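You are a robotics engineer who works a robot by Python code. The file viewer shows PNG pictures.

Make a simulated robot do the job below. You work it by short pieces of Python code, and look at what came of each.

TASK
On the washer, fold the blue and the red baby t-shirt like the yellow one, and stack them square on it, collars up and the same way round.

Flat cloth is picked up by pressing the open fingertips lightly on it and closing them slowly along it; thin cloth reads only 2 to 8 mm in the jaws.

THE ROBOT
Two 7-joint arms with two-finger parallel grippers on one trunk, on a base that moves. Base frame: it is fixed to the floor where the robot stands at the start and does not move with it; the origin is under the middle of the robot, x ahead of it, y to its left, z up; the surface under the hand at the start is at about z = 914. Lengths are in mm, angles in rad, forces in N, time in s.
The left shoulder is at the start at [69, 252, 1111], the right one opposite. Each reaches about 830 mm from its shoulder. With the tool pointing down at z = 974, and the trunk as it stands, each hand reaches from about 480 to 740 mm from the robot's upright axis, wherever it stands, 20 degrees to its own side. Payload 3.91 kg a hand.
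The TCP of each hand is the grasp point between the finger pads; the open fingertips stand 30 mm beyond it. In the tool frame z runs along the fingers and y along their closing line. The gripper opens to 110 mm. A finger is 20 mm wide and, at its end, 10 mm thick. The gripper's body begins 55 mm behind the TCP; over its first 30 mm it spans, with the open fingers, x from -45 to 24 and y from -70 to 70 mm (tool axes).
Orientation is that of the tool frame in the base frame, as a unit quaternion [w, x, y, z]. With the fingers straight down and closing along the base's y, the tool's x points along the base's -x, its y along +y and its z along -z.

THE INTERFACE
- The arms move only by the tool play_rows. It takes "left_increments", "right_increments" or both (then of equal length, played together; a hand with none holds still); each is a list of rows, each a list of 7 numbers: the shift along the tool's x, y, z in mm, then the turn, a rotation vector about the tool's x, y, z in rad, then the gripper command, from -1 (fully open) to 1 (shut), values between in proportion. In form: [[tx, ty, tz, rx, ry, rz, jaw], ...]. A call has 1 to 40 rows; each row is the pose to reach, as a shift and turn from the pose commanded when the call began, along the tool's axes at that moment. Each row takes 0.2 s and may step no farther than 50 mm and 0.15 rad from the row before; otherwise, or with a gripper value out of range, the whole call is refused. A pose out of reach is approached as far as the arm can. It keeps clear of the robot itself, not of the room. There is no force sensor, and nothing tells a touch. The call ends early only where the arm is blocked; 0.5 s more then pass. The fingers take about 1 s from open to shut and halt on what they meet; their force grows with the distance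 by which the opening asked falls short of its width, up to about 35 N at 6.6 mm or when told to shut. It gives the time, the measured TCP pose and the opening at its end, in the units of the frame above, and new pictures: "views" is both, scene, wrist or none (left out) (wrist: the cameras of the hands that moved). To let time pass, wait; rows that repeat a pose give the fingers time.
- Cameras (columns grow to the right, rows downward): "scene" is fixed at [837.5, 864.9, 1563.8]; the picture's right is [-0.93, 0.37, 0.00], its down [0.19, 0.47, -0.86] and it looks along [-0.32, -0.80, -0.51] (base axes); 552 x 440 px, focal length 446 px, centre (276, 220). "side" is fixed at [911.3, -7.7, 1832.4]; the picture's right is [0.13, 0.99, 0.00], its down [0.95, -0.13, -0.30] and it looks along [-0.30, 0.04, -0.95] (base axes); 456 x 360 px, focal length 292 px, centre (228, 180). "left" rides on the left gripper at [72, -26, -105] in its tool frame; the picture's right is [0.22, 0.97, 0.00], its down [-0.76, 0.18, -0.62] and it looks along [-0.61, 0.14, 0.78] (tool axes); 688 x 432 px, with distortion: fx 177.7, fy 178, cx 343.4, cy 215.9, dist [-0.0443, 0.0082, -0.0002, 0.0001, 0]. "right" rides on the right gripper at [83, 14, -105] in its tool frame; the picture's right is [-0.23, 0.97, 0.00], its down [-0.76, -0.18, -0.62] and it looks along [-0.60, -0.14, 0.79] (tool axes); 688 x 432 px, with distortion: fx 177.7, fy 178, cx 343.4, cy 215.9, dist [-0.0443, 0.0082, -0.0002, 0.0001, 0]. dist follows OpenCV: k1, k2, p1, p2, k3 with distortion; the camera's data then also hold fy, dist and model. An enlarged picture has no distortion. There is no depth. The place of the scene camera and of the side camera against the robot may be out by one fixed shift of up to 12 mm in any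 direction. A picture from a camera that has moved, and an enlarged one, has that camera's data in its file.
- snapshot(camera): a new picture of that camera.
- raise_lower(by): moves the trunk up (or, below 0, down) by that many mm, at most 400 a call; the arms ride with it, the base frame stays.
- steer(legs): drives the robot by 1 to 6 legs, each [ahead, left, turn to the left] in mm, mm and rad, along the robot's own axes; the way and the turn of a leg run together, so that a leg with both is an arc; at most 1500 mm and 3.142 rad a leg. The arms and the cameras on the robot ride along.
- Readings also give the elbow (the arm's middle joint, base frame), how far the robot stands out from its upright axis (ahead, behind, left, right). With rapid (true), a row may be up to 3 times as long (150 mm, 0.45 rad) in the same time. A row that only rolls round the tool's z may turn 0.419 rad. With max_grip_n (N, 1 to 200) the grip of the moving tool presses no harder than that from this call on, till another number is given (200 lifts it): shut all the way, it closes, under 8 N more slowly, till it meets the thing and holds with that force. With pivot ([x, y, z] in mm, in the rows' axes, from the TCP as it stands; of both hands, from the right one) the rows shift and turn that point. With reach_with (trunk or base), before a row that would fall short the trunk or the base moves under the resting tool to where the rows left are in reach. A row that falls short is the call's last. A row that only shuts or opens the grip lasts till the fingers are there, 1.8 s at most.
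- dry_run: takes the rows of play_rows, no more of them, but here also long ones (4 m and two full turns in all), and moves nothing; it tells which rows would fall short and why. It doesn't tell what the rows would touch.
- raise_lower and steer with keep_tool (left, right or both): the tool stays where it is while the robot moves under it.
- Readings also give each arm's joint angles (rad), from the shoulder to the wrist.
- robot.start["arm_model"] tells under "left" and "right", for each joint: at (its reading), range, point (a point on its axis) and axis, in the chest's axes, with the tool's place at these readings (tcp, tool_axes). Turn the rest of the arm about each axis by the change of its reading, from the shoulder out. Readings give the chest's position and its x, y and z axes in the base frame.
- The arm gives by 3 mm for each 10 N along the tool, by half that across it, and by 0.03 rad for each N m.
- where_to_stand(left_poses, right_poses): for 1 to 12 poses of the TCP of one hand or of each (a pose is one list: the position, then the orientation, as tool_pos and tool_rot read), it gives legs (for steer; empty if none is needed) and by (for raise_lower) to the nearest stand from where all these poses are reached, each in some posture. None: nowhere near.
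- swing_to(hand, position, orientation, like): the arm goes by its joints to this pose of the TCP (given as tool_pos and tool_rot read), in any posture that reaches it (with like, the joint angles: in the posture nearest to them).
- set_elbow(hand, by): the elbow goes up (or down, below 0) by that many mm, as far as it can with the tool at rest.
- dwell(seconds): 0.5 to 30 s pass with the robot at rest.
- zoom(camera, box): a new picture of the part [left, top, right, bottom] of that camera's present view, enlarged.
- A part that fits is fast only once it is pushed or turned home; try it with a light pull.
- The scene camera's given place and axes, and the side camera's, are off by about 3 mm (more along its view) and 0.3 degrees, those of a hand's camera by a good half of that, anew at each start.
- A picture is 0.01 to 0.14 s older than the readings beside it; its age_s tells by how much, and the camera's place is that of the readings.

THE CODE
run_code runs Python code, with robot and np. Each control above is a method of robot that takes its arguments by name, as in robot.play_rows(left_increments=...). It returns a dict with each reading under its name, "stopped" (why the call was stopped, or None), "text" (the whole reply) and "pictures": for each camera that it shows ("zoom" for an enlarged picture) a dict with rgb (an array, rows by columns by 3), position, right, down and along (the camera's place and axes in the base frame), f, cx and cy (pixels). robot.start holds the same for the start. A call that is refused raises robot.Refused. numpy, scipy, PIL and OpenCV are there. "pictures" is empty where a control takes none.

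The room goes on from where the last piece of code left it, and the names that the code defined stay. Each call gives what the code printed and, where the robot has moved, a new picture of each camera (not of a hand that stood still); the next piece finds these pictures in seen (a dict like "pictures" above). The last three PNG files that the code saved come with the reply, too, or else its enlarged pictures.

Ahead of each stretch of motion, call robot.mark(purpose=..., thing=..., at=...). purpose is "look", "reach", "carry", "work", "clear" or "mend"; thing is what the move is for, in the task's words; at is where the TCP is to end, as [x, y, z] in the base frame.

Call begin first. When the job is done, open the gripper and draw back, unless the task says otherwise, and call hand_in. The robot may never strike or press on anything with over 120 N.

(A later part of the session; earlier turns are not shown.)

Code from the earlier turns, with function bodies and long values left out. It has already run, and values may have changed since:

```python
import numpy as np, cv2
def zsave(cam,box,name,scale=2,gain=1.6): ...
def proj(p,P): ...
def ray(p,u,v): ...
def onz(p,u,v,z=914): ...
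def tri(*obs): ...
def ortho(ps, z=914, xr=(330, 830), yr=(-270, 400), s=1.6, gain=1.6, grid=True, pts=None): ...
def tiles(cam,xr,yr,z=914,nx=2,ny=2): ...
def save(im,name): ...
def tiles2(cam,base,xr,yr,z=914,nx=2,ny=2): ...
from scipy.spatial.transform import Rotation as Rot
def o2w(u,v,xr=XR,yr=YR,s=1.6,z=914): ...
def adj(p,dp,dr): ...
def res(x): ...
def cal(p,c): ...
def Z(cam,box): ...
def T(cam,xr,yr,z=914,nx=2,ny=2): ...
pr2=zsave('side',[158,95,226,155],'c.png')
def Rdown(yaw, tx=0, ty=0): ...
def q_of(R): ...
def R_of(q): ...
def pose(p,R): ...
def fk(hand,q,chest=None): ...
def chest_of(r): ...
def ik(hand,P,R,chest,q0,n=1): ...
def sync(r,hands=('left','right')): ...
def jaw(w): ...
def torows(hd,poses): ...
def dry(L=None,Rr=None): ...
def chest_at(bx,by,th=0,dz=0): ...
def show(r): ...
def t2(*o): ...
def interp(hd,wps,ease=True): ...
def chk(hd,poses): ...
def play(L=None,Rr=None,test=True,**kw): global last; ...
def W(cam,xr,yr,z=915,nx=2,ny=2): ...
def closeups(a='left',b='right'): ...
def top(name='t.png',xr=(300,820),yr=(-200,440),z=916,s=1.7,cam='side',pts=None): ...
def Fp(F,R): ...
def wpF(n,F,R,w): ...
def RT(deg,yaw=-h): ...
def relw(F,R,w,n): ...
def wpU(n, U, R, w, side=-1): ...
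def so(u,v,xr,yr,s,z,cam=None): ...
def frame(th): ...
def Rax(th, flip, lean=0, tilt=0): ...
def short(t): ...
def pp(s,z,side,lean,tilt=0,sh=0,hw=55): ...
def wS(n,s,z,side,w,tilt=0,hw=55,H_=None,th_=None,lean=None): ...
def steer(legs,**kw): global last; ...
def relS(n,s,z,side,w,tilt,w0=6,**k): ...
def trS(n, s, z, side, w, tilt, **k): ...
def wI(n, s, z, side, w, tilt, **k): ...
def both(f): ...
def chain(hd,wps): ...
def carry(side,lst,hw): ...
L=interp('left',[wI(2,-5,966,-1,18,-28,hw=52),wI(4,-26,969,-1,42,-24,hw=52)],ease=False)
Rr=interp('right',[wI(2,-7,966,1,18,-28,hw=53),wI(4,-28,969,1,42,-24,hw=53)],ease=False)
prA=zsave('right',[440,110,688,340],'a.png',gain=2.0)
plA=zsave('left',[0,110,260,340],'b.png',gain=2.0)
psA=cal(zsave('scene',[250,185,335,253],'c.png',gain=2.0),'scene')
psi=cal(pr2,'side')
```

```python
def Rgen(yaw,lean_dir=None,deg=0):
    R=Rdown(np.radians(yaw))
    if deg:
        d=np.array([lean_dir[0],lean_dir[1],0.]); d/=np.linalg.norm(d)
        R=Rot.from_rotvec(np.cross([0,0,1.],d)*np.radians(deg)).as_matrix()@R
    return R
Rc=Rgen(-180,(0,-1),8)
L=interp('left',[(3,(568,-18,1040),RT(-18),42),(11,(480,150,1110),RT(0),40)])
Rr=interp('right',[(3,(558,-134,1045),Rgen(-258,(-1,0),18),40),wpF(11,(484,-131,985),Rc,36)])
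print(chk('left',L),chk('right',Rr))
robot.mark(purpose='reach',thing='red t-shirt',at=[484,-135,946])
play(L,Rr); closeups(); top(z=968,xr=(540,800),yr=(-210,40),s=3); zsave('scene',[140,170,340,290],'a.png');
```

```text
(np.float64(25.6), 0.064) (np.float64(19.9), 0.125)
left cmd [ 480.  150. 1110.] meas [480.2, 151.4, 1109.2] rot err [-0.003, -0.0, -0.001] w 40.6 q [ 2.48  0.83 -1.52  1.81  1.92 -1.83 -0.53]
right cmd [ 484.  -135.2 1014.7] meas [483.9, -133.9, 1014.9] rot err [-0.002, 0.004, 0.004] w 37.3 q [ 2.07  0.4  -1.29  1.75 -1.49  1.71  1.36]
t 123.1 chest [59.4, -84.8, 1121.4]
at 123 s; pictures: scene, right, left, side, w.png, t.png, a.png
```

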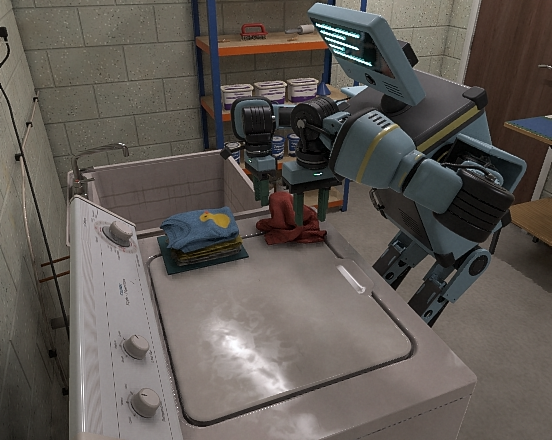

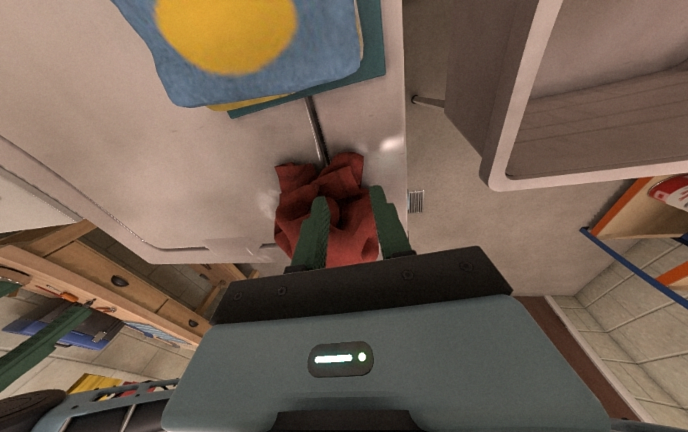

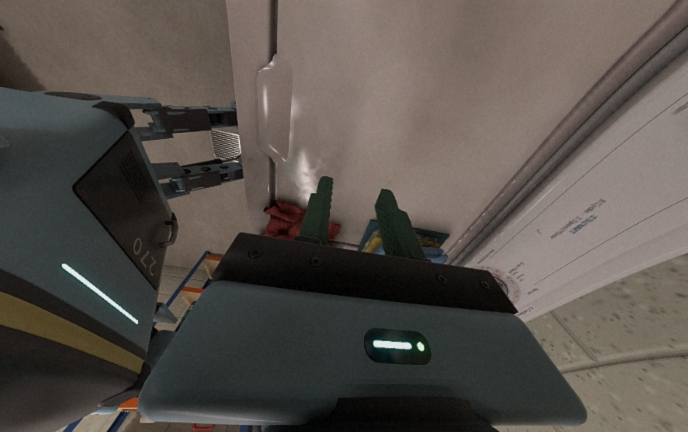

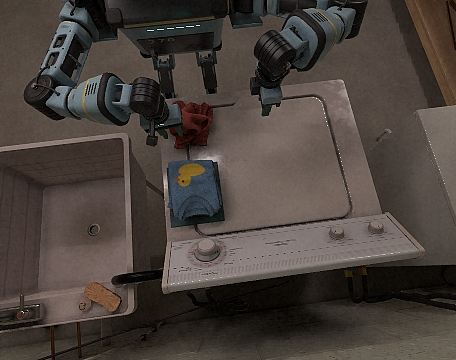

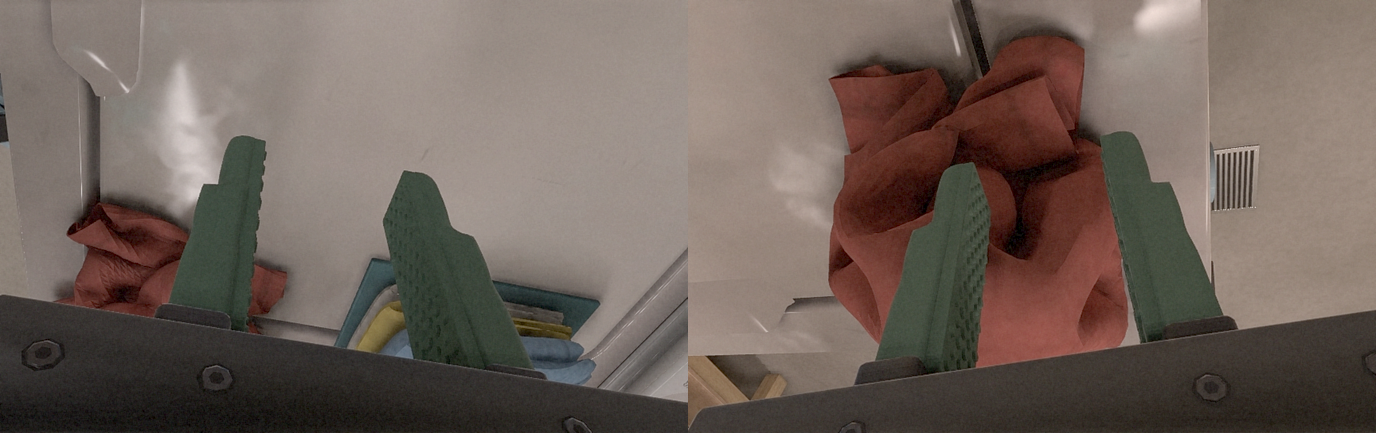

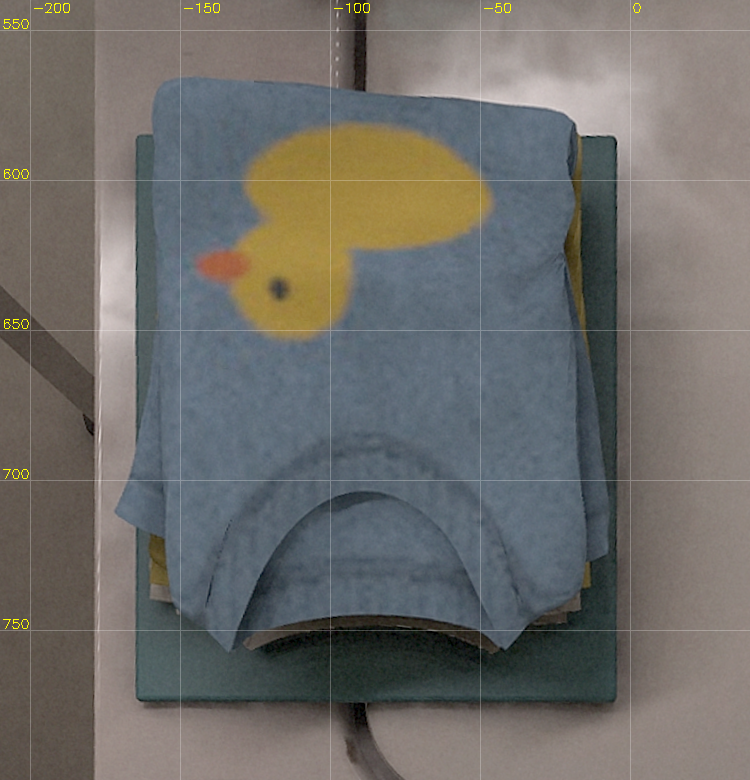

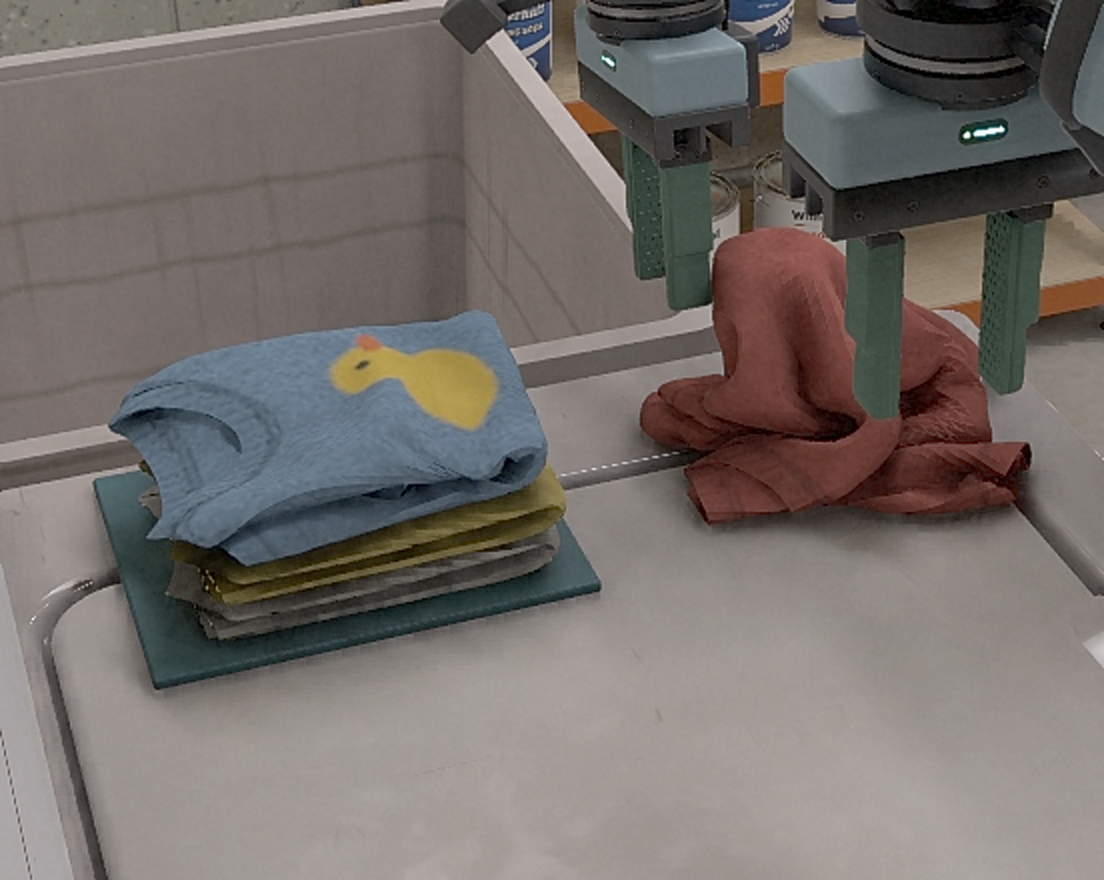

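```python
pr=robot.zoom(camera='right',box=[255,140,435,290])['pictures']['zoom']
print(tri((pr,1043-688,76),(prA,532/2,257/2)),tri((pr,1075-688,160),(prA,762/2,203/2)),tri((pr,1083-688,50),(prA,532/2,165/2)))
print(onz(pr,1043-688,76,935),onz(pr,1083-688,50,918),onz(pr,955-688,131,940))
```

```text
(array([ 494. , -124.3,  931.5]), [1.1, 1.1]) (array([ 454.8, -130.7,  929.5]), [2.9, 2.9]) (array([ 494.2, -139. ,  912.3]), [1.2, 1.2])
[ 494.47 -124.22  935.  ] [ 495.29 -138.84  918.  ] [479.57 -84.38 940.  ]
at 123 s; pictures: 382_zoom.png
```

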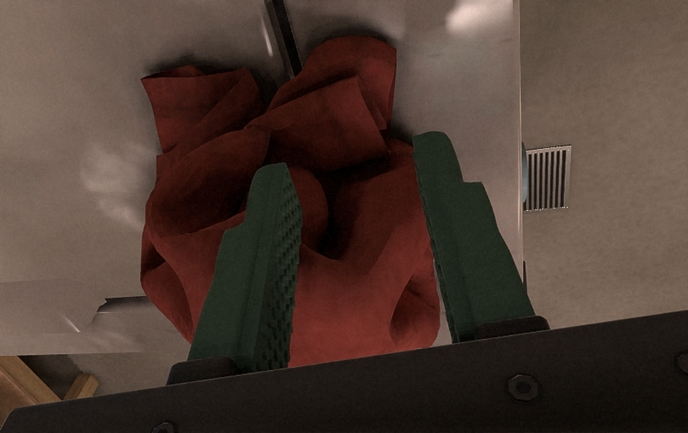

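```python
Rr=interp('right',[wpF(4,(481,-125,930),Rc,40),wpF(3,(481,-125,914),Rc,40)])
play(Rr=Rr)
Rr=interp('right',[wpF(7,(481,-109,914.5),Rc,7),(1,None,None,0)],ease=False)
robot.mark(purpose='work',thing='red t-shirt',at=list(Rr[-1][0]))
play(Rr=Rr); closeups(); zsave('scene',[230,180,340,260],'a.png');
```

```text
right cmd [ 481.  -129.2  943.7] meas [480.8, -128.3, 945.4] rot err [-0.002, 0.004, 0.002] w 39.9 q [ 1.96  0.41 -1.36  1.8  -1.61  1.62  1.36]
t 125.0 chest [59.2, -84.7, 1121.5]
right cmd [ 481.  -113.2  944.2] meas [480.9, -112.8, 945.9] rot err [-0.002, 0.002, 0.0] w 7.3 q [ 1.96  0.36 -1.37  1.77 -1.62  1.62  1.38]
t 131.8 chest [59.1, -84.8, 1121.4]
at 132 s; pictures: scene, right, side, w.png, a.png
```

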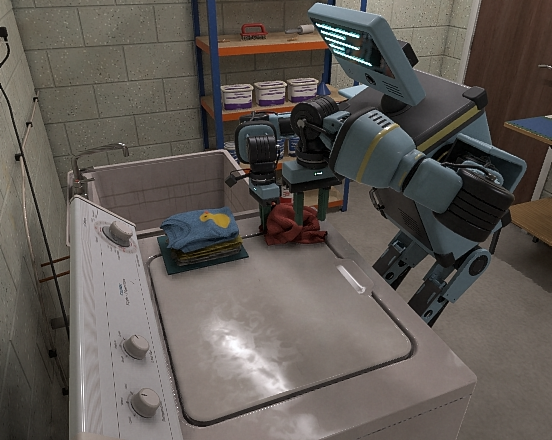

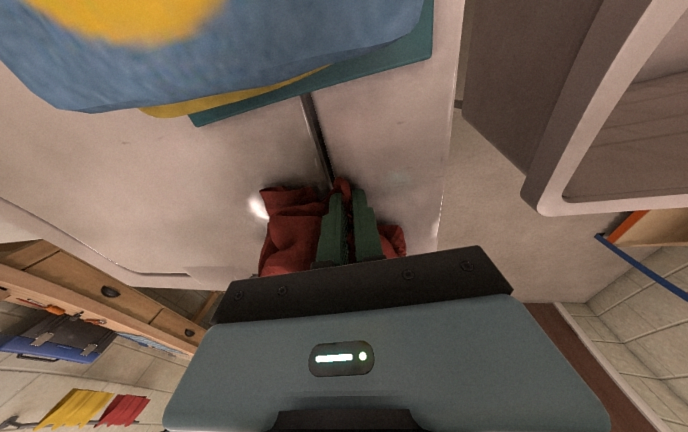

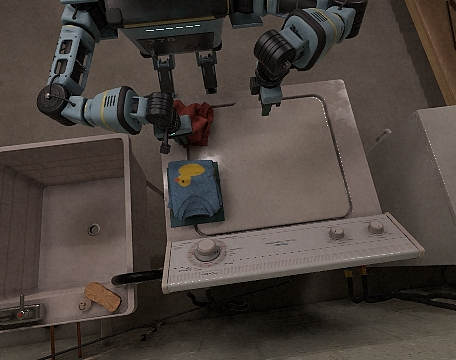

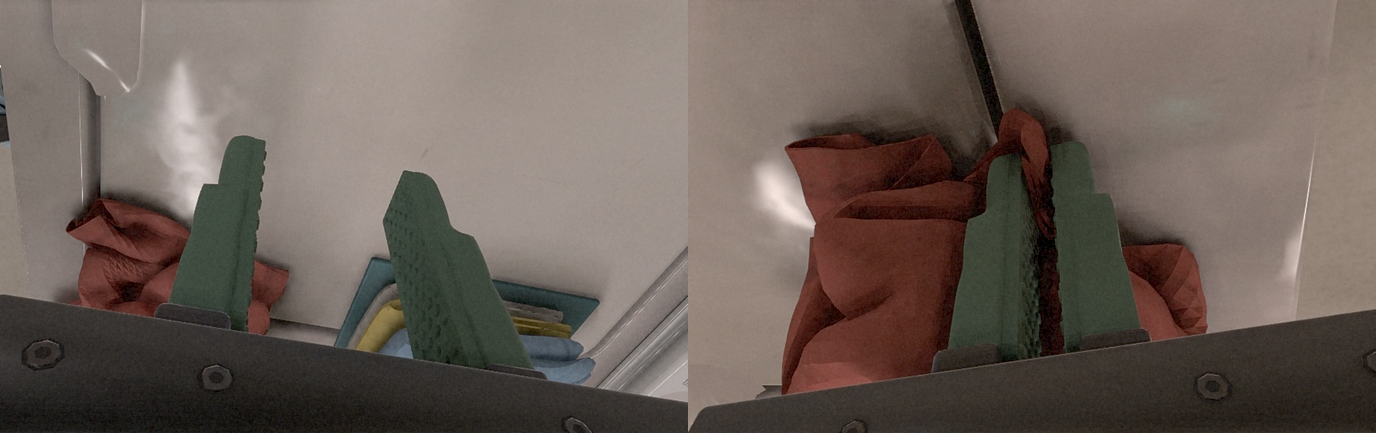

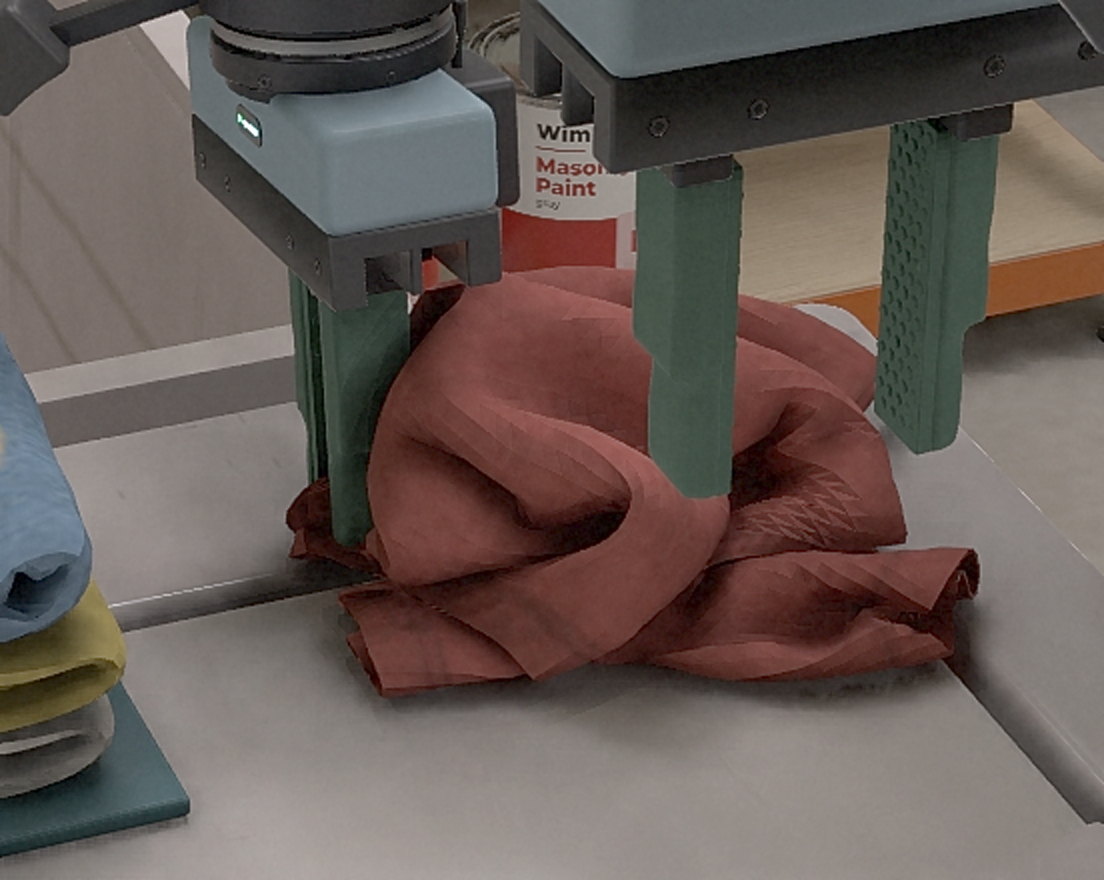

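```python
Rh=Rgen(-180,(-0.5,-0.85),62)
Rr=interp('right',[wpF(4,(478,-100,1000),Rgen(-180,(0,-1),8),0),wpF(6,(470,-80,1180),Rgen(-180,(-0.5,-0.85),30),0),wpF(7,(480,-70,1355),Rh,0)]); print(chk('right',Rr))
robot.mark(purpose='carry',thing='red t-shirt',at=[473,200,1370])
play(Rr=Rr); zsave('scene',[180,20,420,300],'a.png');
```

```text
(np.float64(31.6), 0.08)
right cmd [ 466.6  -92.8 1369.1] meas [466.4, -91.3, 1369.9] rot err [0.001, 0.001, -0.002] w 4.0 q [ 2.4   0.38 -0.81  1.67 -1.55  1.38  1.46]
t 135.7 chest [59.6, -84.8, 1121.2]
at 136 s; pictures: scene, right, side, a.png
```

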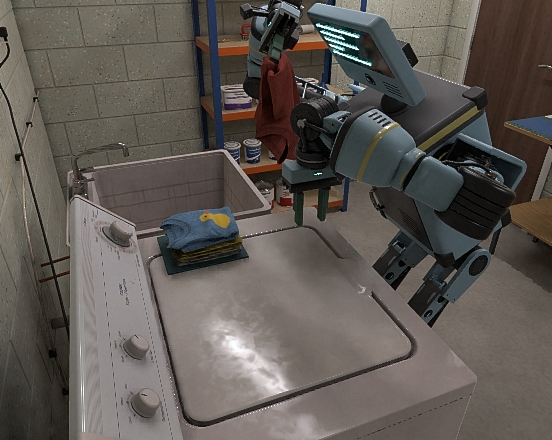

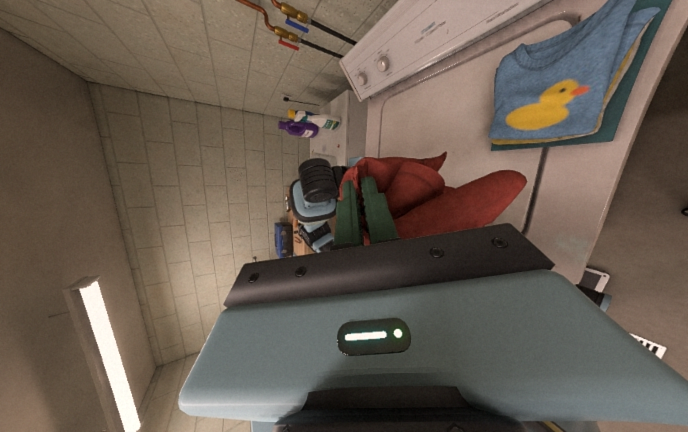

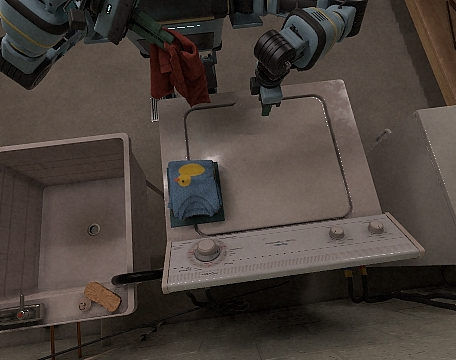

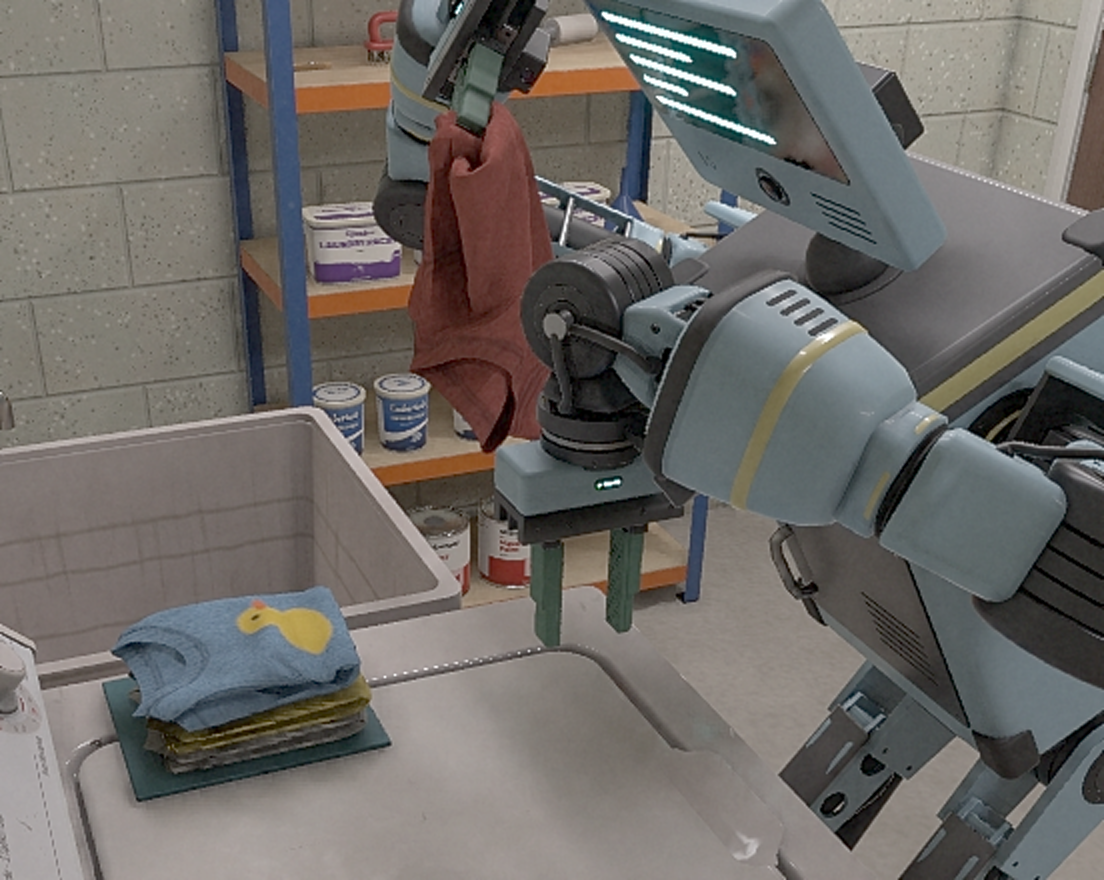

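```python
zsave('scene',[225,40,335,175],'a.png',gain=2.0); zsave('side',[130,15,230,115],'b.png',gain=2.0); zsave('right',[330,120,540,270],'c.png',gain=2.0);
```

```text
at 137 s; pictures: a.png, b.png, c.png
```

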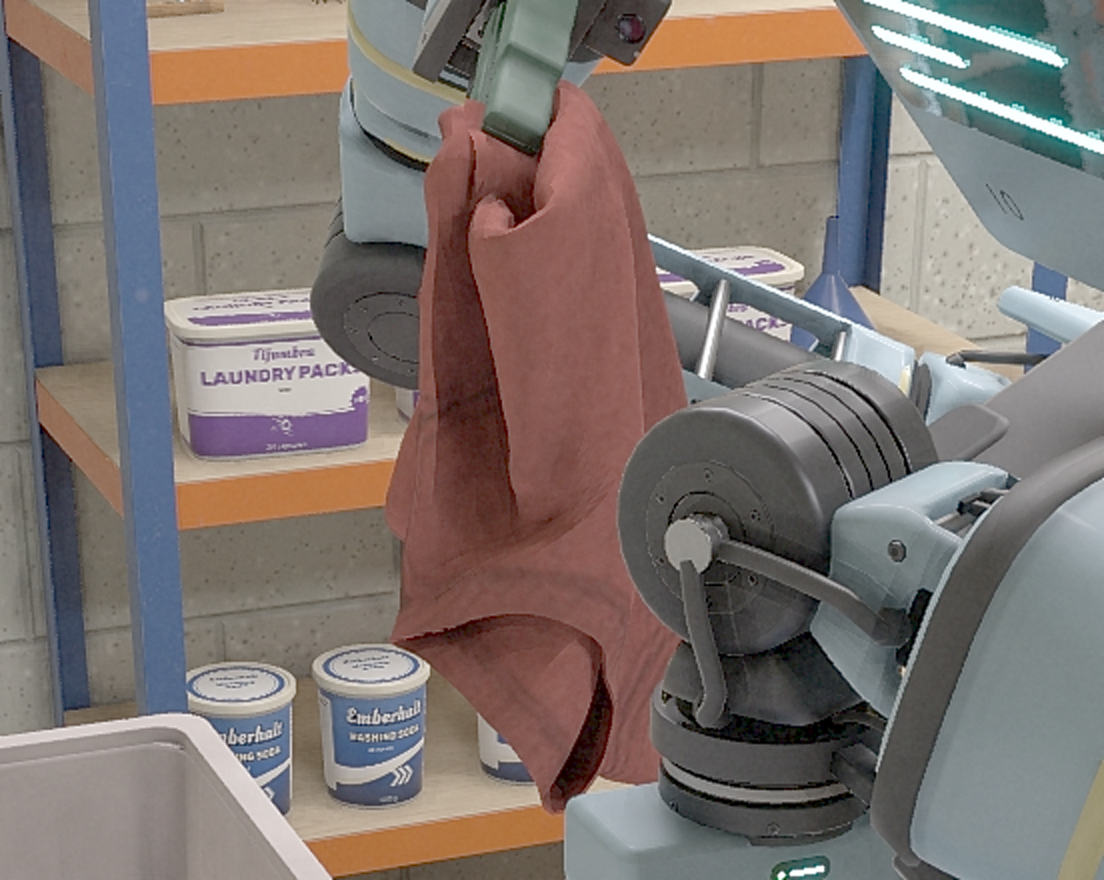

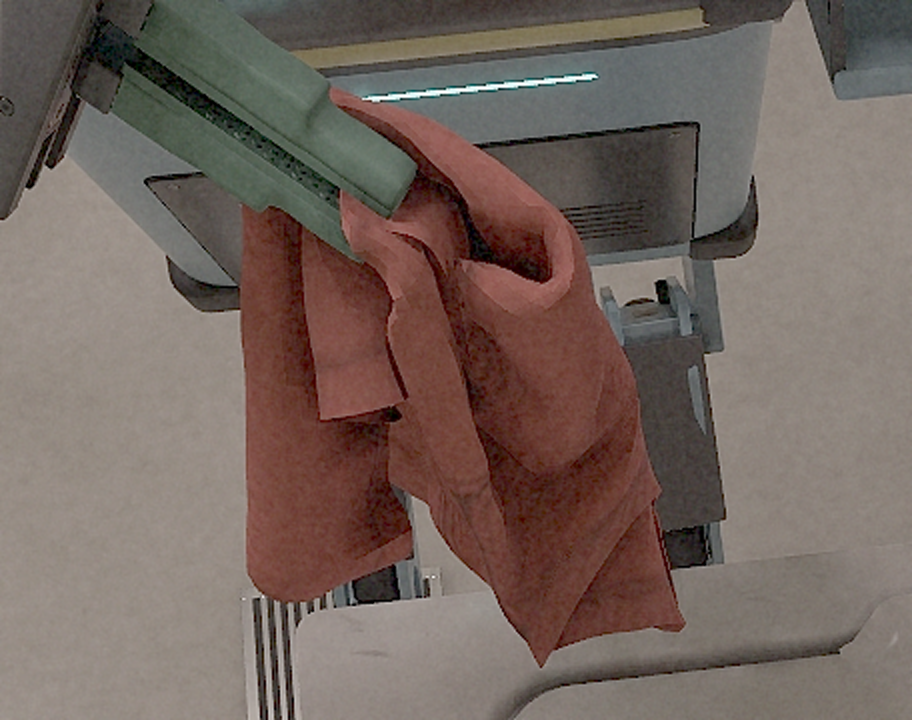

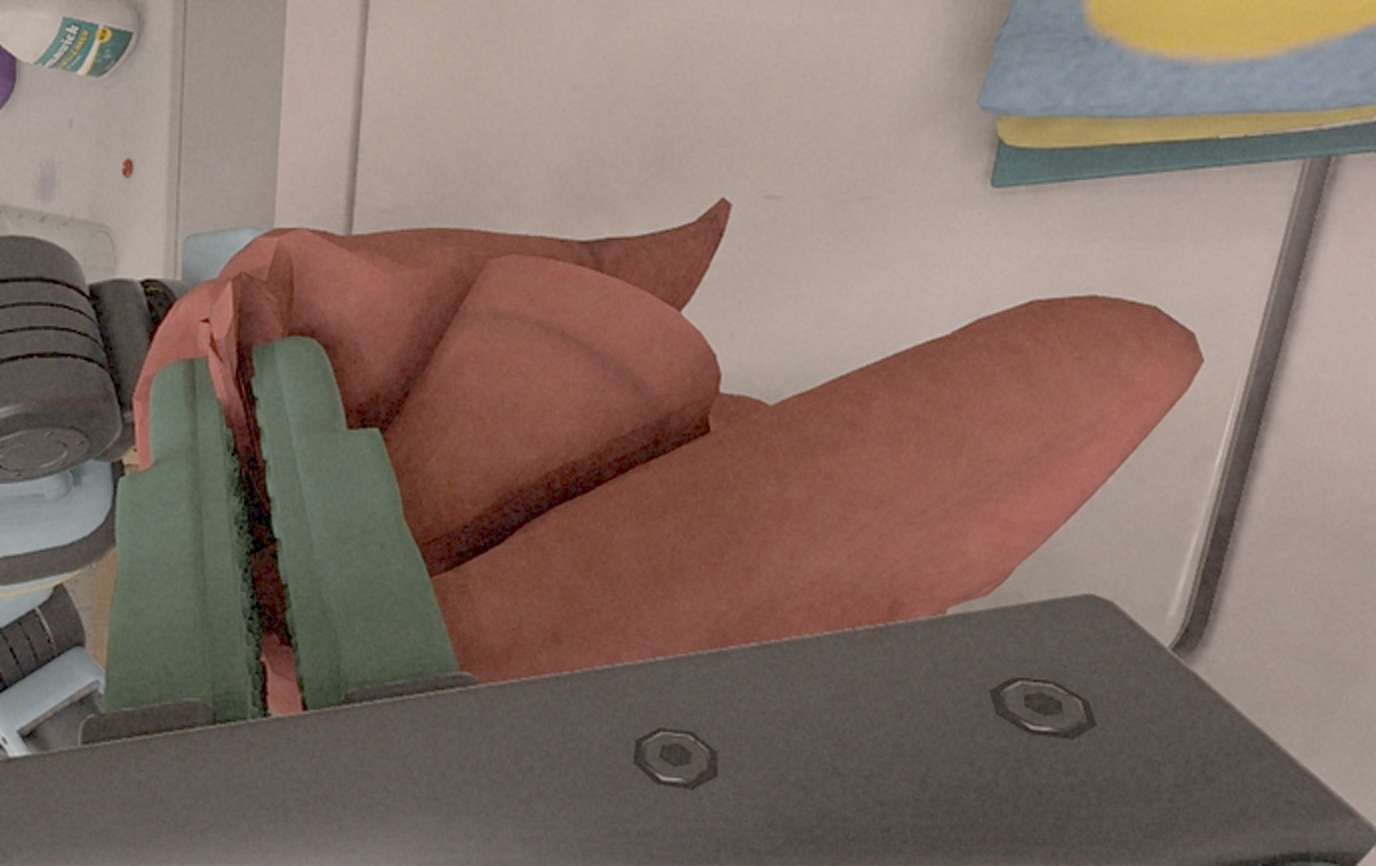

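```python
steer([[0,320,0.006]])
pS=cal(zsave('scene',[270,60,420,240],'a.png',gain=2.0),'scene'); pSi=cal(zsave('side',[270,0,400,110],'b.png',gain=2.0),'side')
```

```text
steer None [10.2, 226.6, -0.013] [62.9, 230.2, 1121.1] [485.1, 464.1, 1109.9] [470.3, 221.7, 1369.6] 40.6 4.0
at 141 s; pictures: scene, right, left, side, a.png, b.png
```

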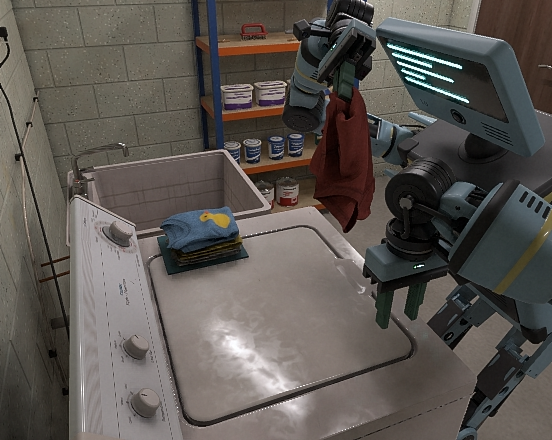

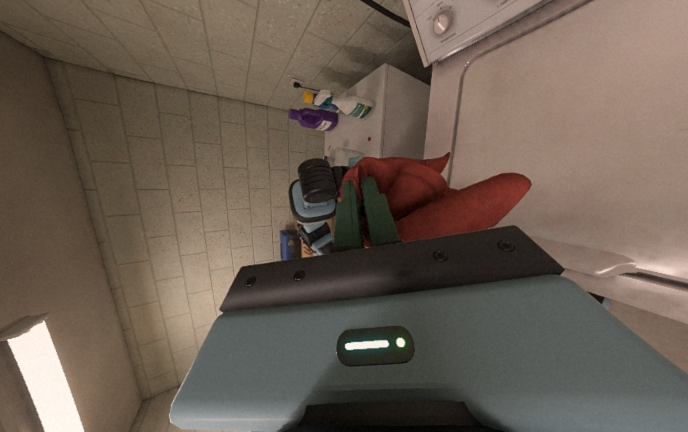

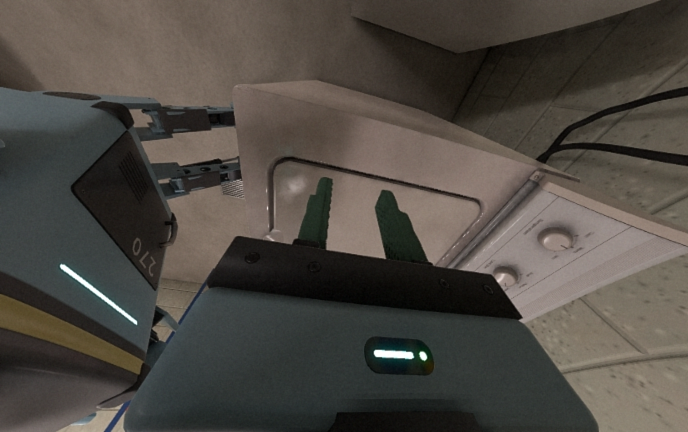

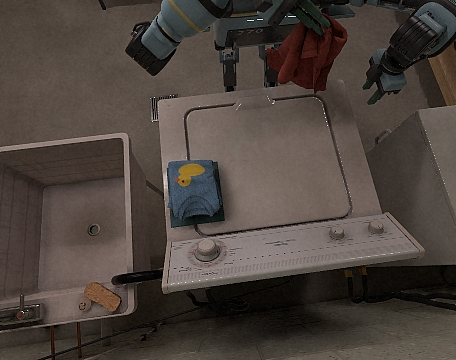

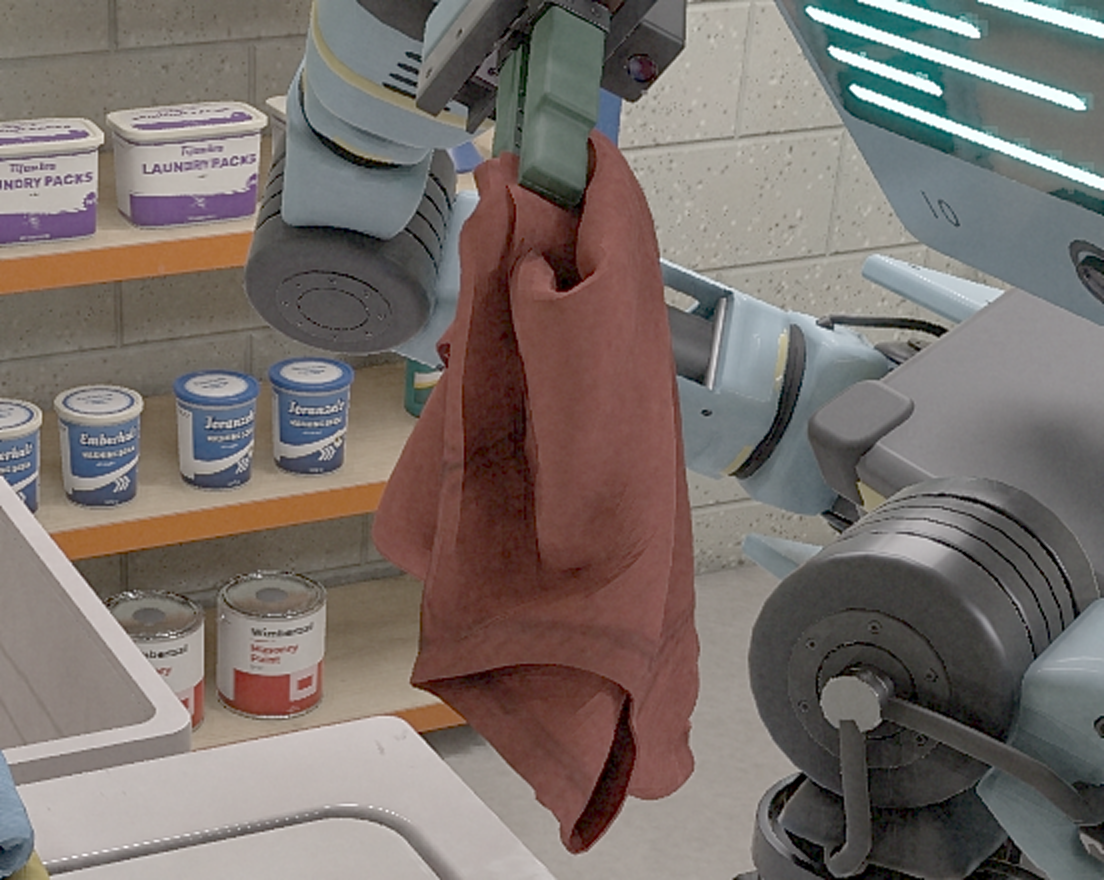

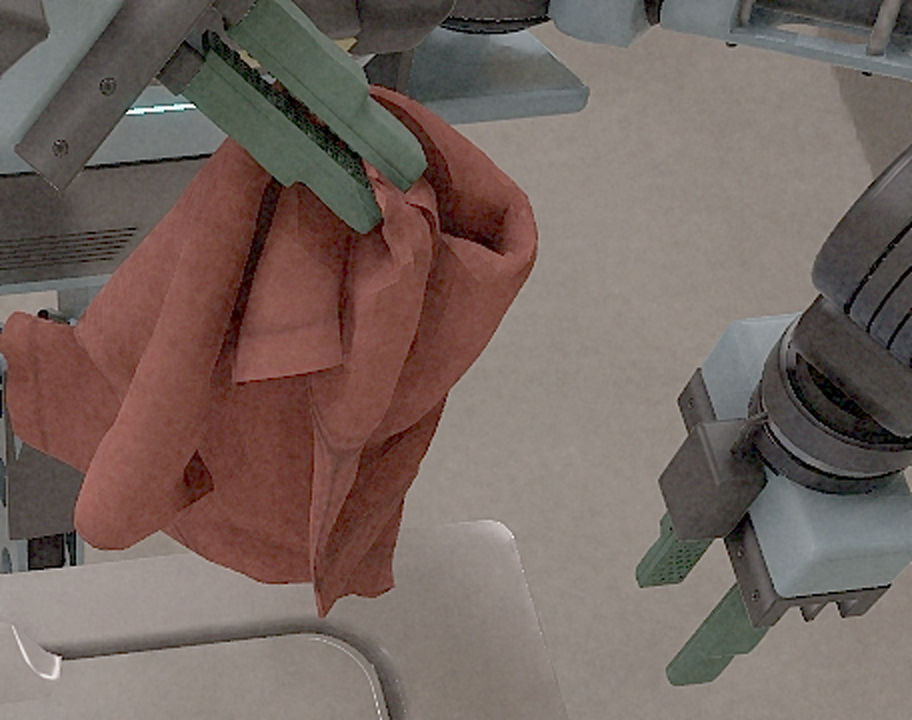

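```python
print('tipA',t2((pS,413,683),(pSi,320,615)))
print('tipB',t2((pS,575,850),(pSi,392,590)))
print('shA',t2((pS,455,466),(pSi,350,452)))
print('shA edge',t2((pS,440,470),(pSi,322,440)))
print('sleeve top',t2((pS,462,228),(pSi,392,285)))
print('band corner',t2((pS,440,350),(pSi,342,365)))
pS2=cal(zsave('scene',[305,100,365,205],'a.png',gain=2.4),'scene'); pSi2=cal(zsave('side',[295,25,350,95],'b.png',gain=2.4),'side')
```

```text
tipA (array([ 523.8,  255.5, 1196.1]), [1.6, 1.6])
tipB (array([ 485.2,  308.4, 1147.8]), [2.7, 2.7])
shA (array([ 508.3,  247.9, 1272.5]), [1.7, 1.7])
shA edge (array([ 505.5,  238.8, 1270. ]), [2.5, 2.5])
sleeve top (array([ 506.3,  238.2, 1350.7]), [2.4, 2.4])
band corner (array([ 506.4,  233.7, 1310.7]), [1.3, 1.3])
at 144 s; pictures: a.png, b.png
```

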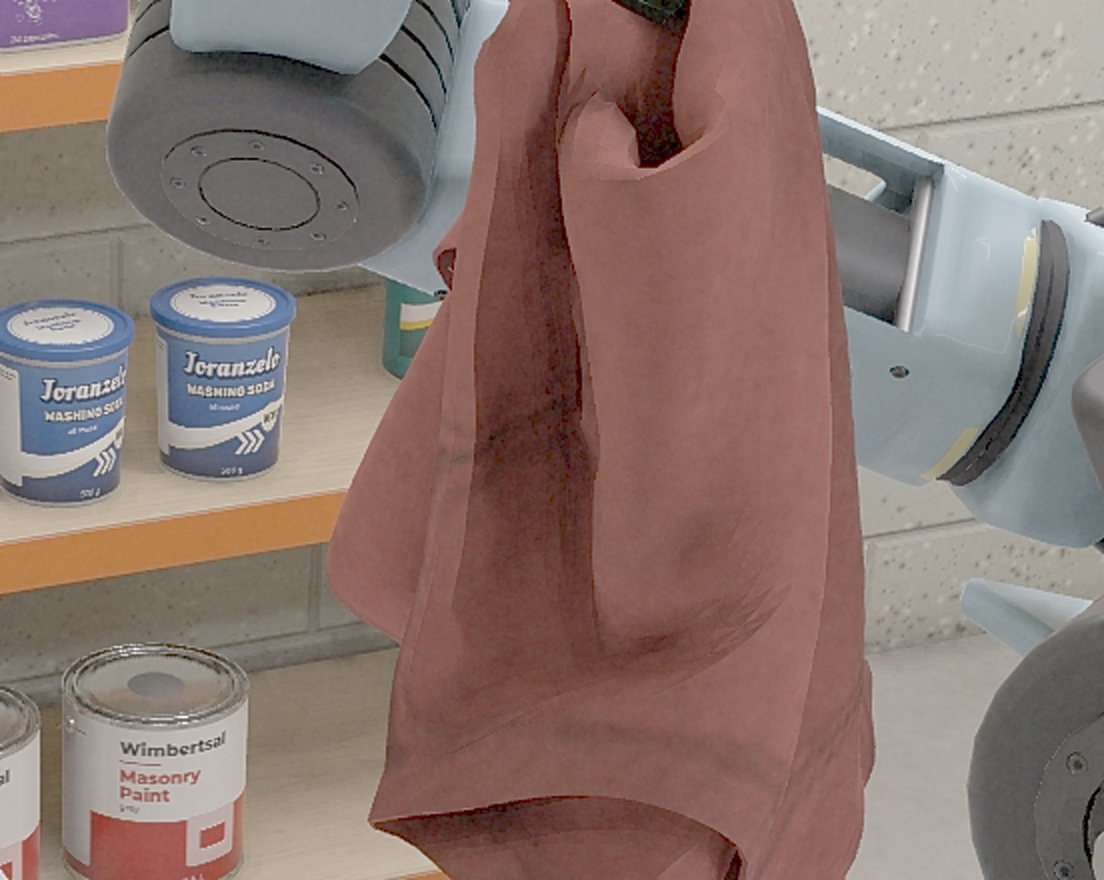

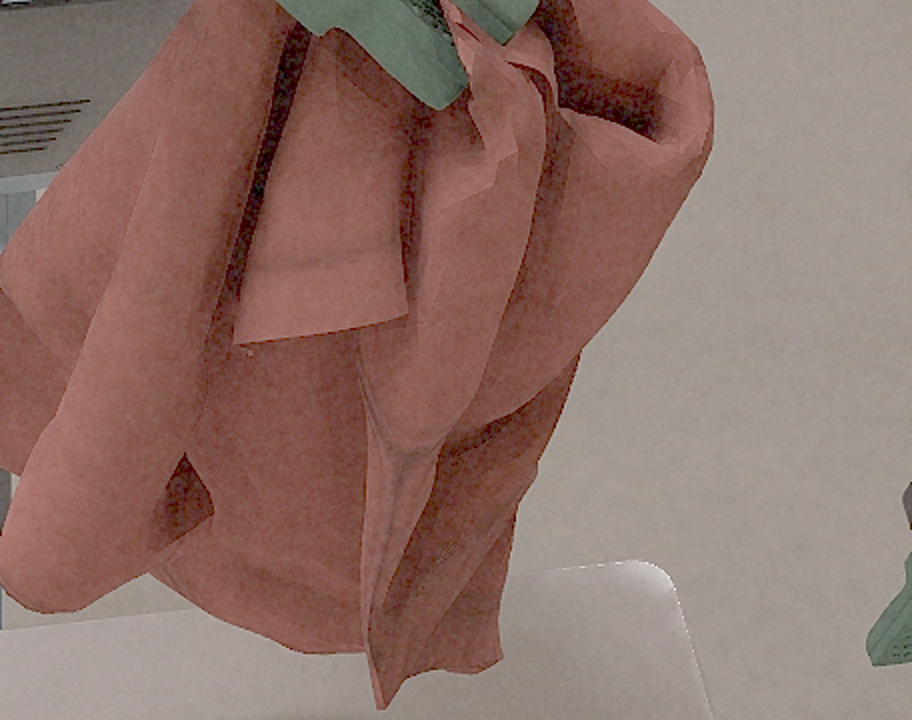

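```python
def Rapp(az,el,camup):
    # hand stands at azimuth az (deg) from the target, el deg above level; closing line level; camera on top or beneath
    A=np.radians(az); E=np.radians(el)
    z=-np.array([np.cos(A)*np.cos(E),np.sin(A)*np.cos(E),np.sin(E)])
    x=np.array([0,0,1.])-z*z[2]; x/=np.linalg.norm(x); x*=1 if camup else -1
    return np.stack([x,np.cross(z,x),z],1)
Rr2=Rgen(-85,(-0.3,-1),42)
Rr=interp('right',[wpF(14,(500,215,1265),Rr2,0)])
RL=Rapp(105,10,False)
L=interp('left',[wpF(14,(478,350,1190),RL,44)])
print(chk('left',L),chk('right',Rr),dry(L,Rr)['text'])
```

```text
(np.float64(13.0), 0.101) (np.float64(9.5), 0.115) every row is in reach
at 144 s; pictures: scene, side
```

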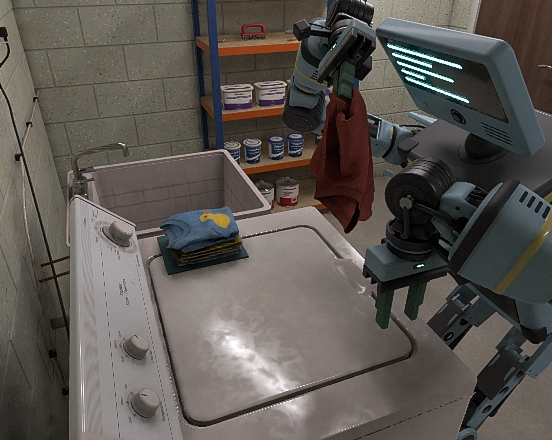

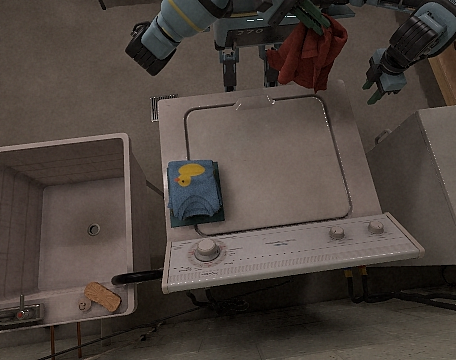

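```python
robot.mark(purpose='reach',thing='red t-shirt',at=[485,265,1185])
play(L,Rr)
pS=cal(zsave('scene',[250,90,400,270],'a.png',gain=2.2),'scene'); pSi=cal(zsave('side',[255,20,375,130],'b.png',gain=2.2),'side'); pl=zsave('left',[230,40,450,260],'c.png',gain=2.2)
```

```text
left cmd [ 470.4  378.5 1195.2] meas [471.0, 377.3, 1195.9] rot err [0.001, 0.002, -0.002] w 43.9 q [ 2.09  1.2  -1.2   2.12  2.41 -0.61 -0.6 ]
right cmd [ 494.2  195.8 1287.3] meas [493.8, 194.7, 1286.9] rot err [-0.002, -0.002, -0.004] w 4.0 q [ 2.28  0.34 -0.81  1.53 -1.38  1.66 -0.33]
t 147.6 chest [63.0, 228.7, 1121.3]
at 149 s; pictures: scene, right, left, side, a.png, b.png, c.png
```

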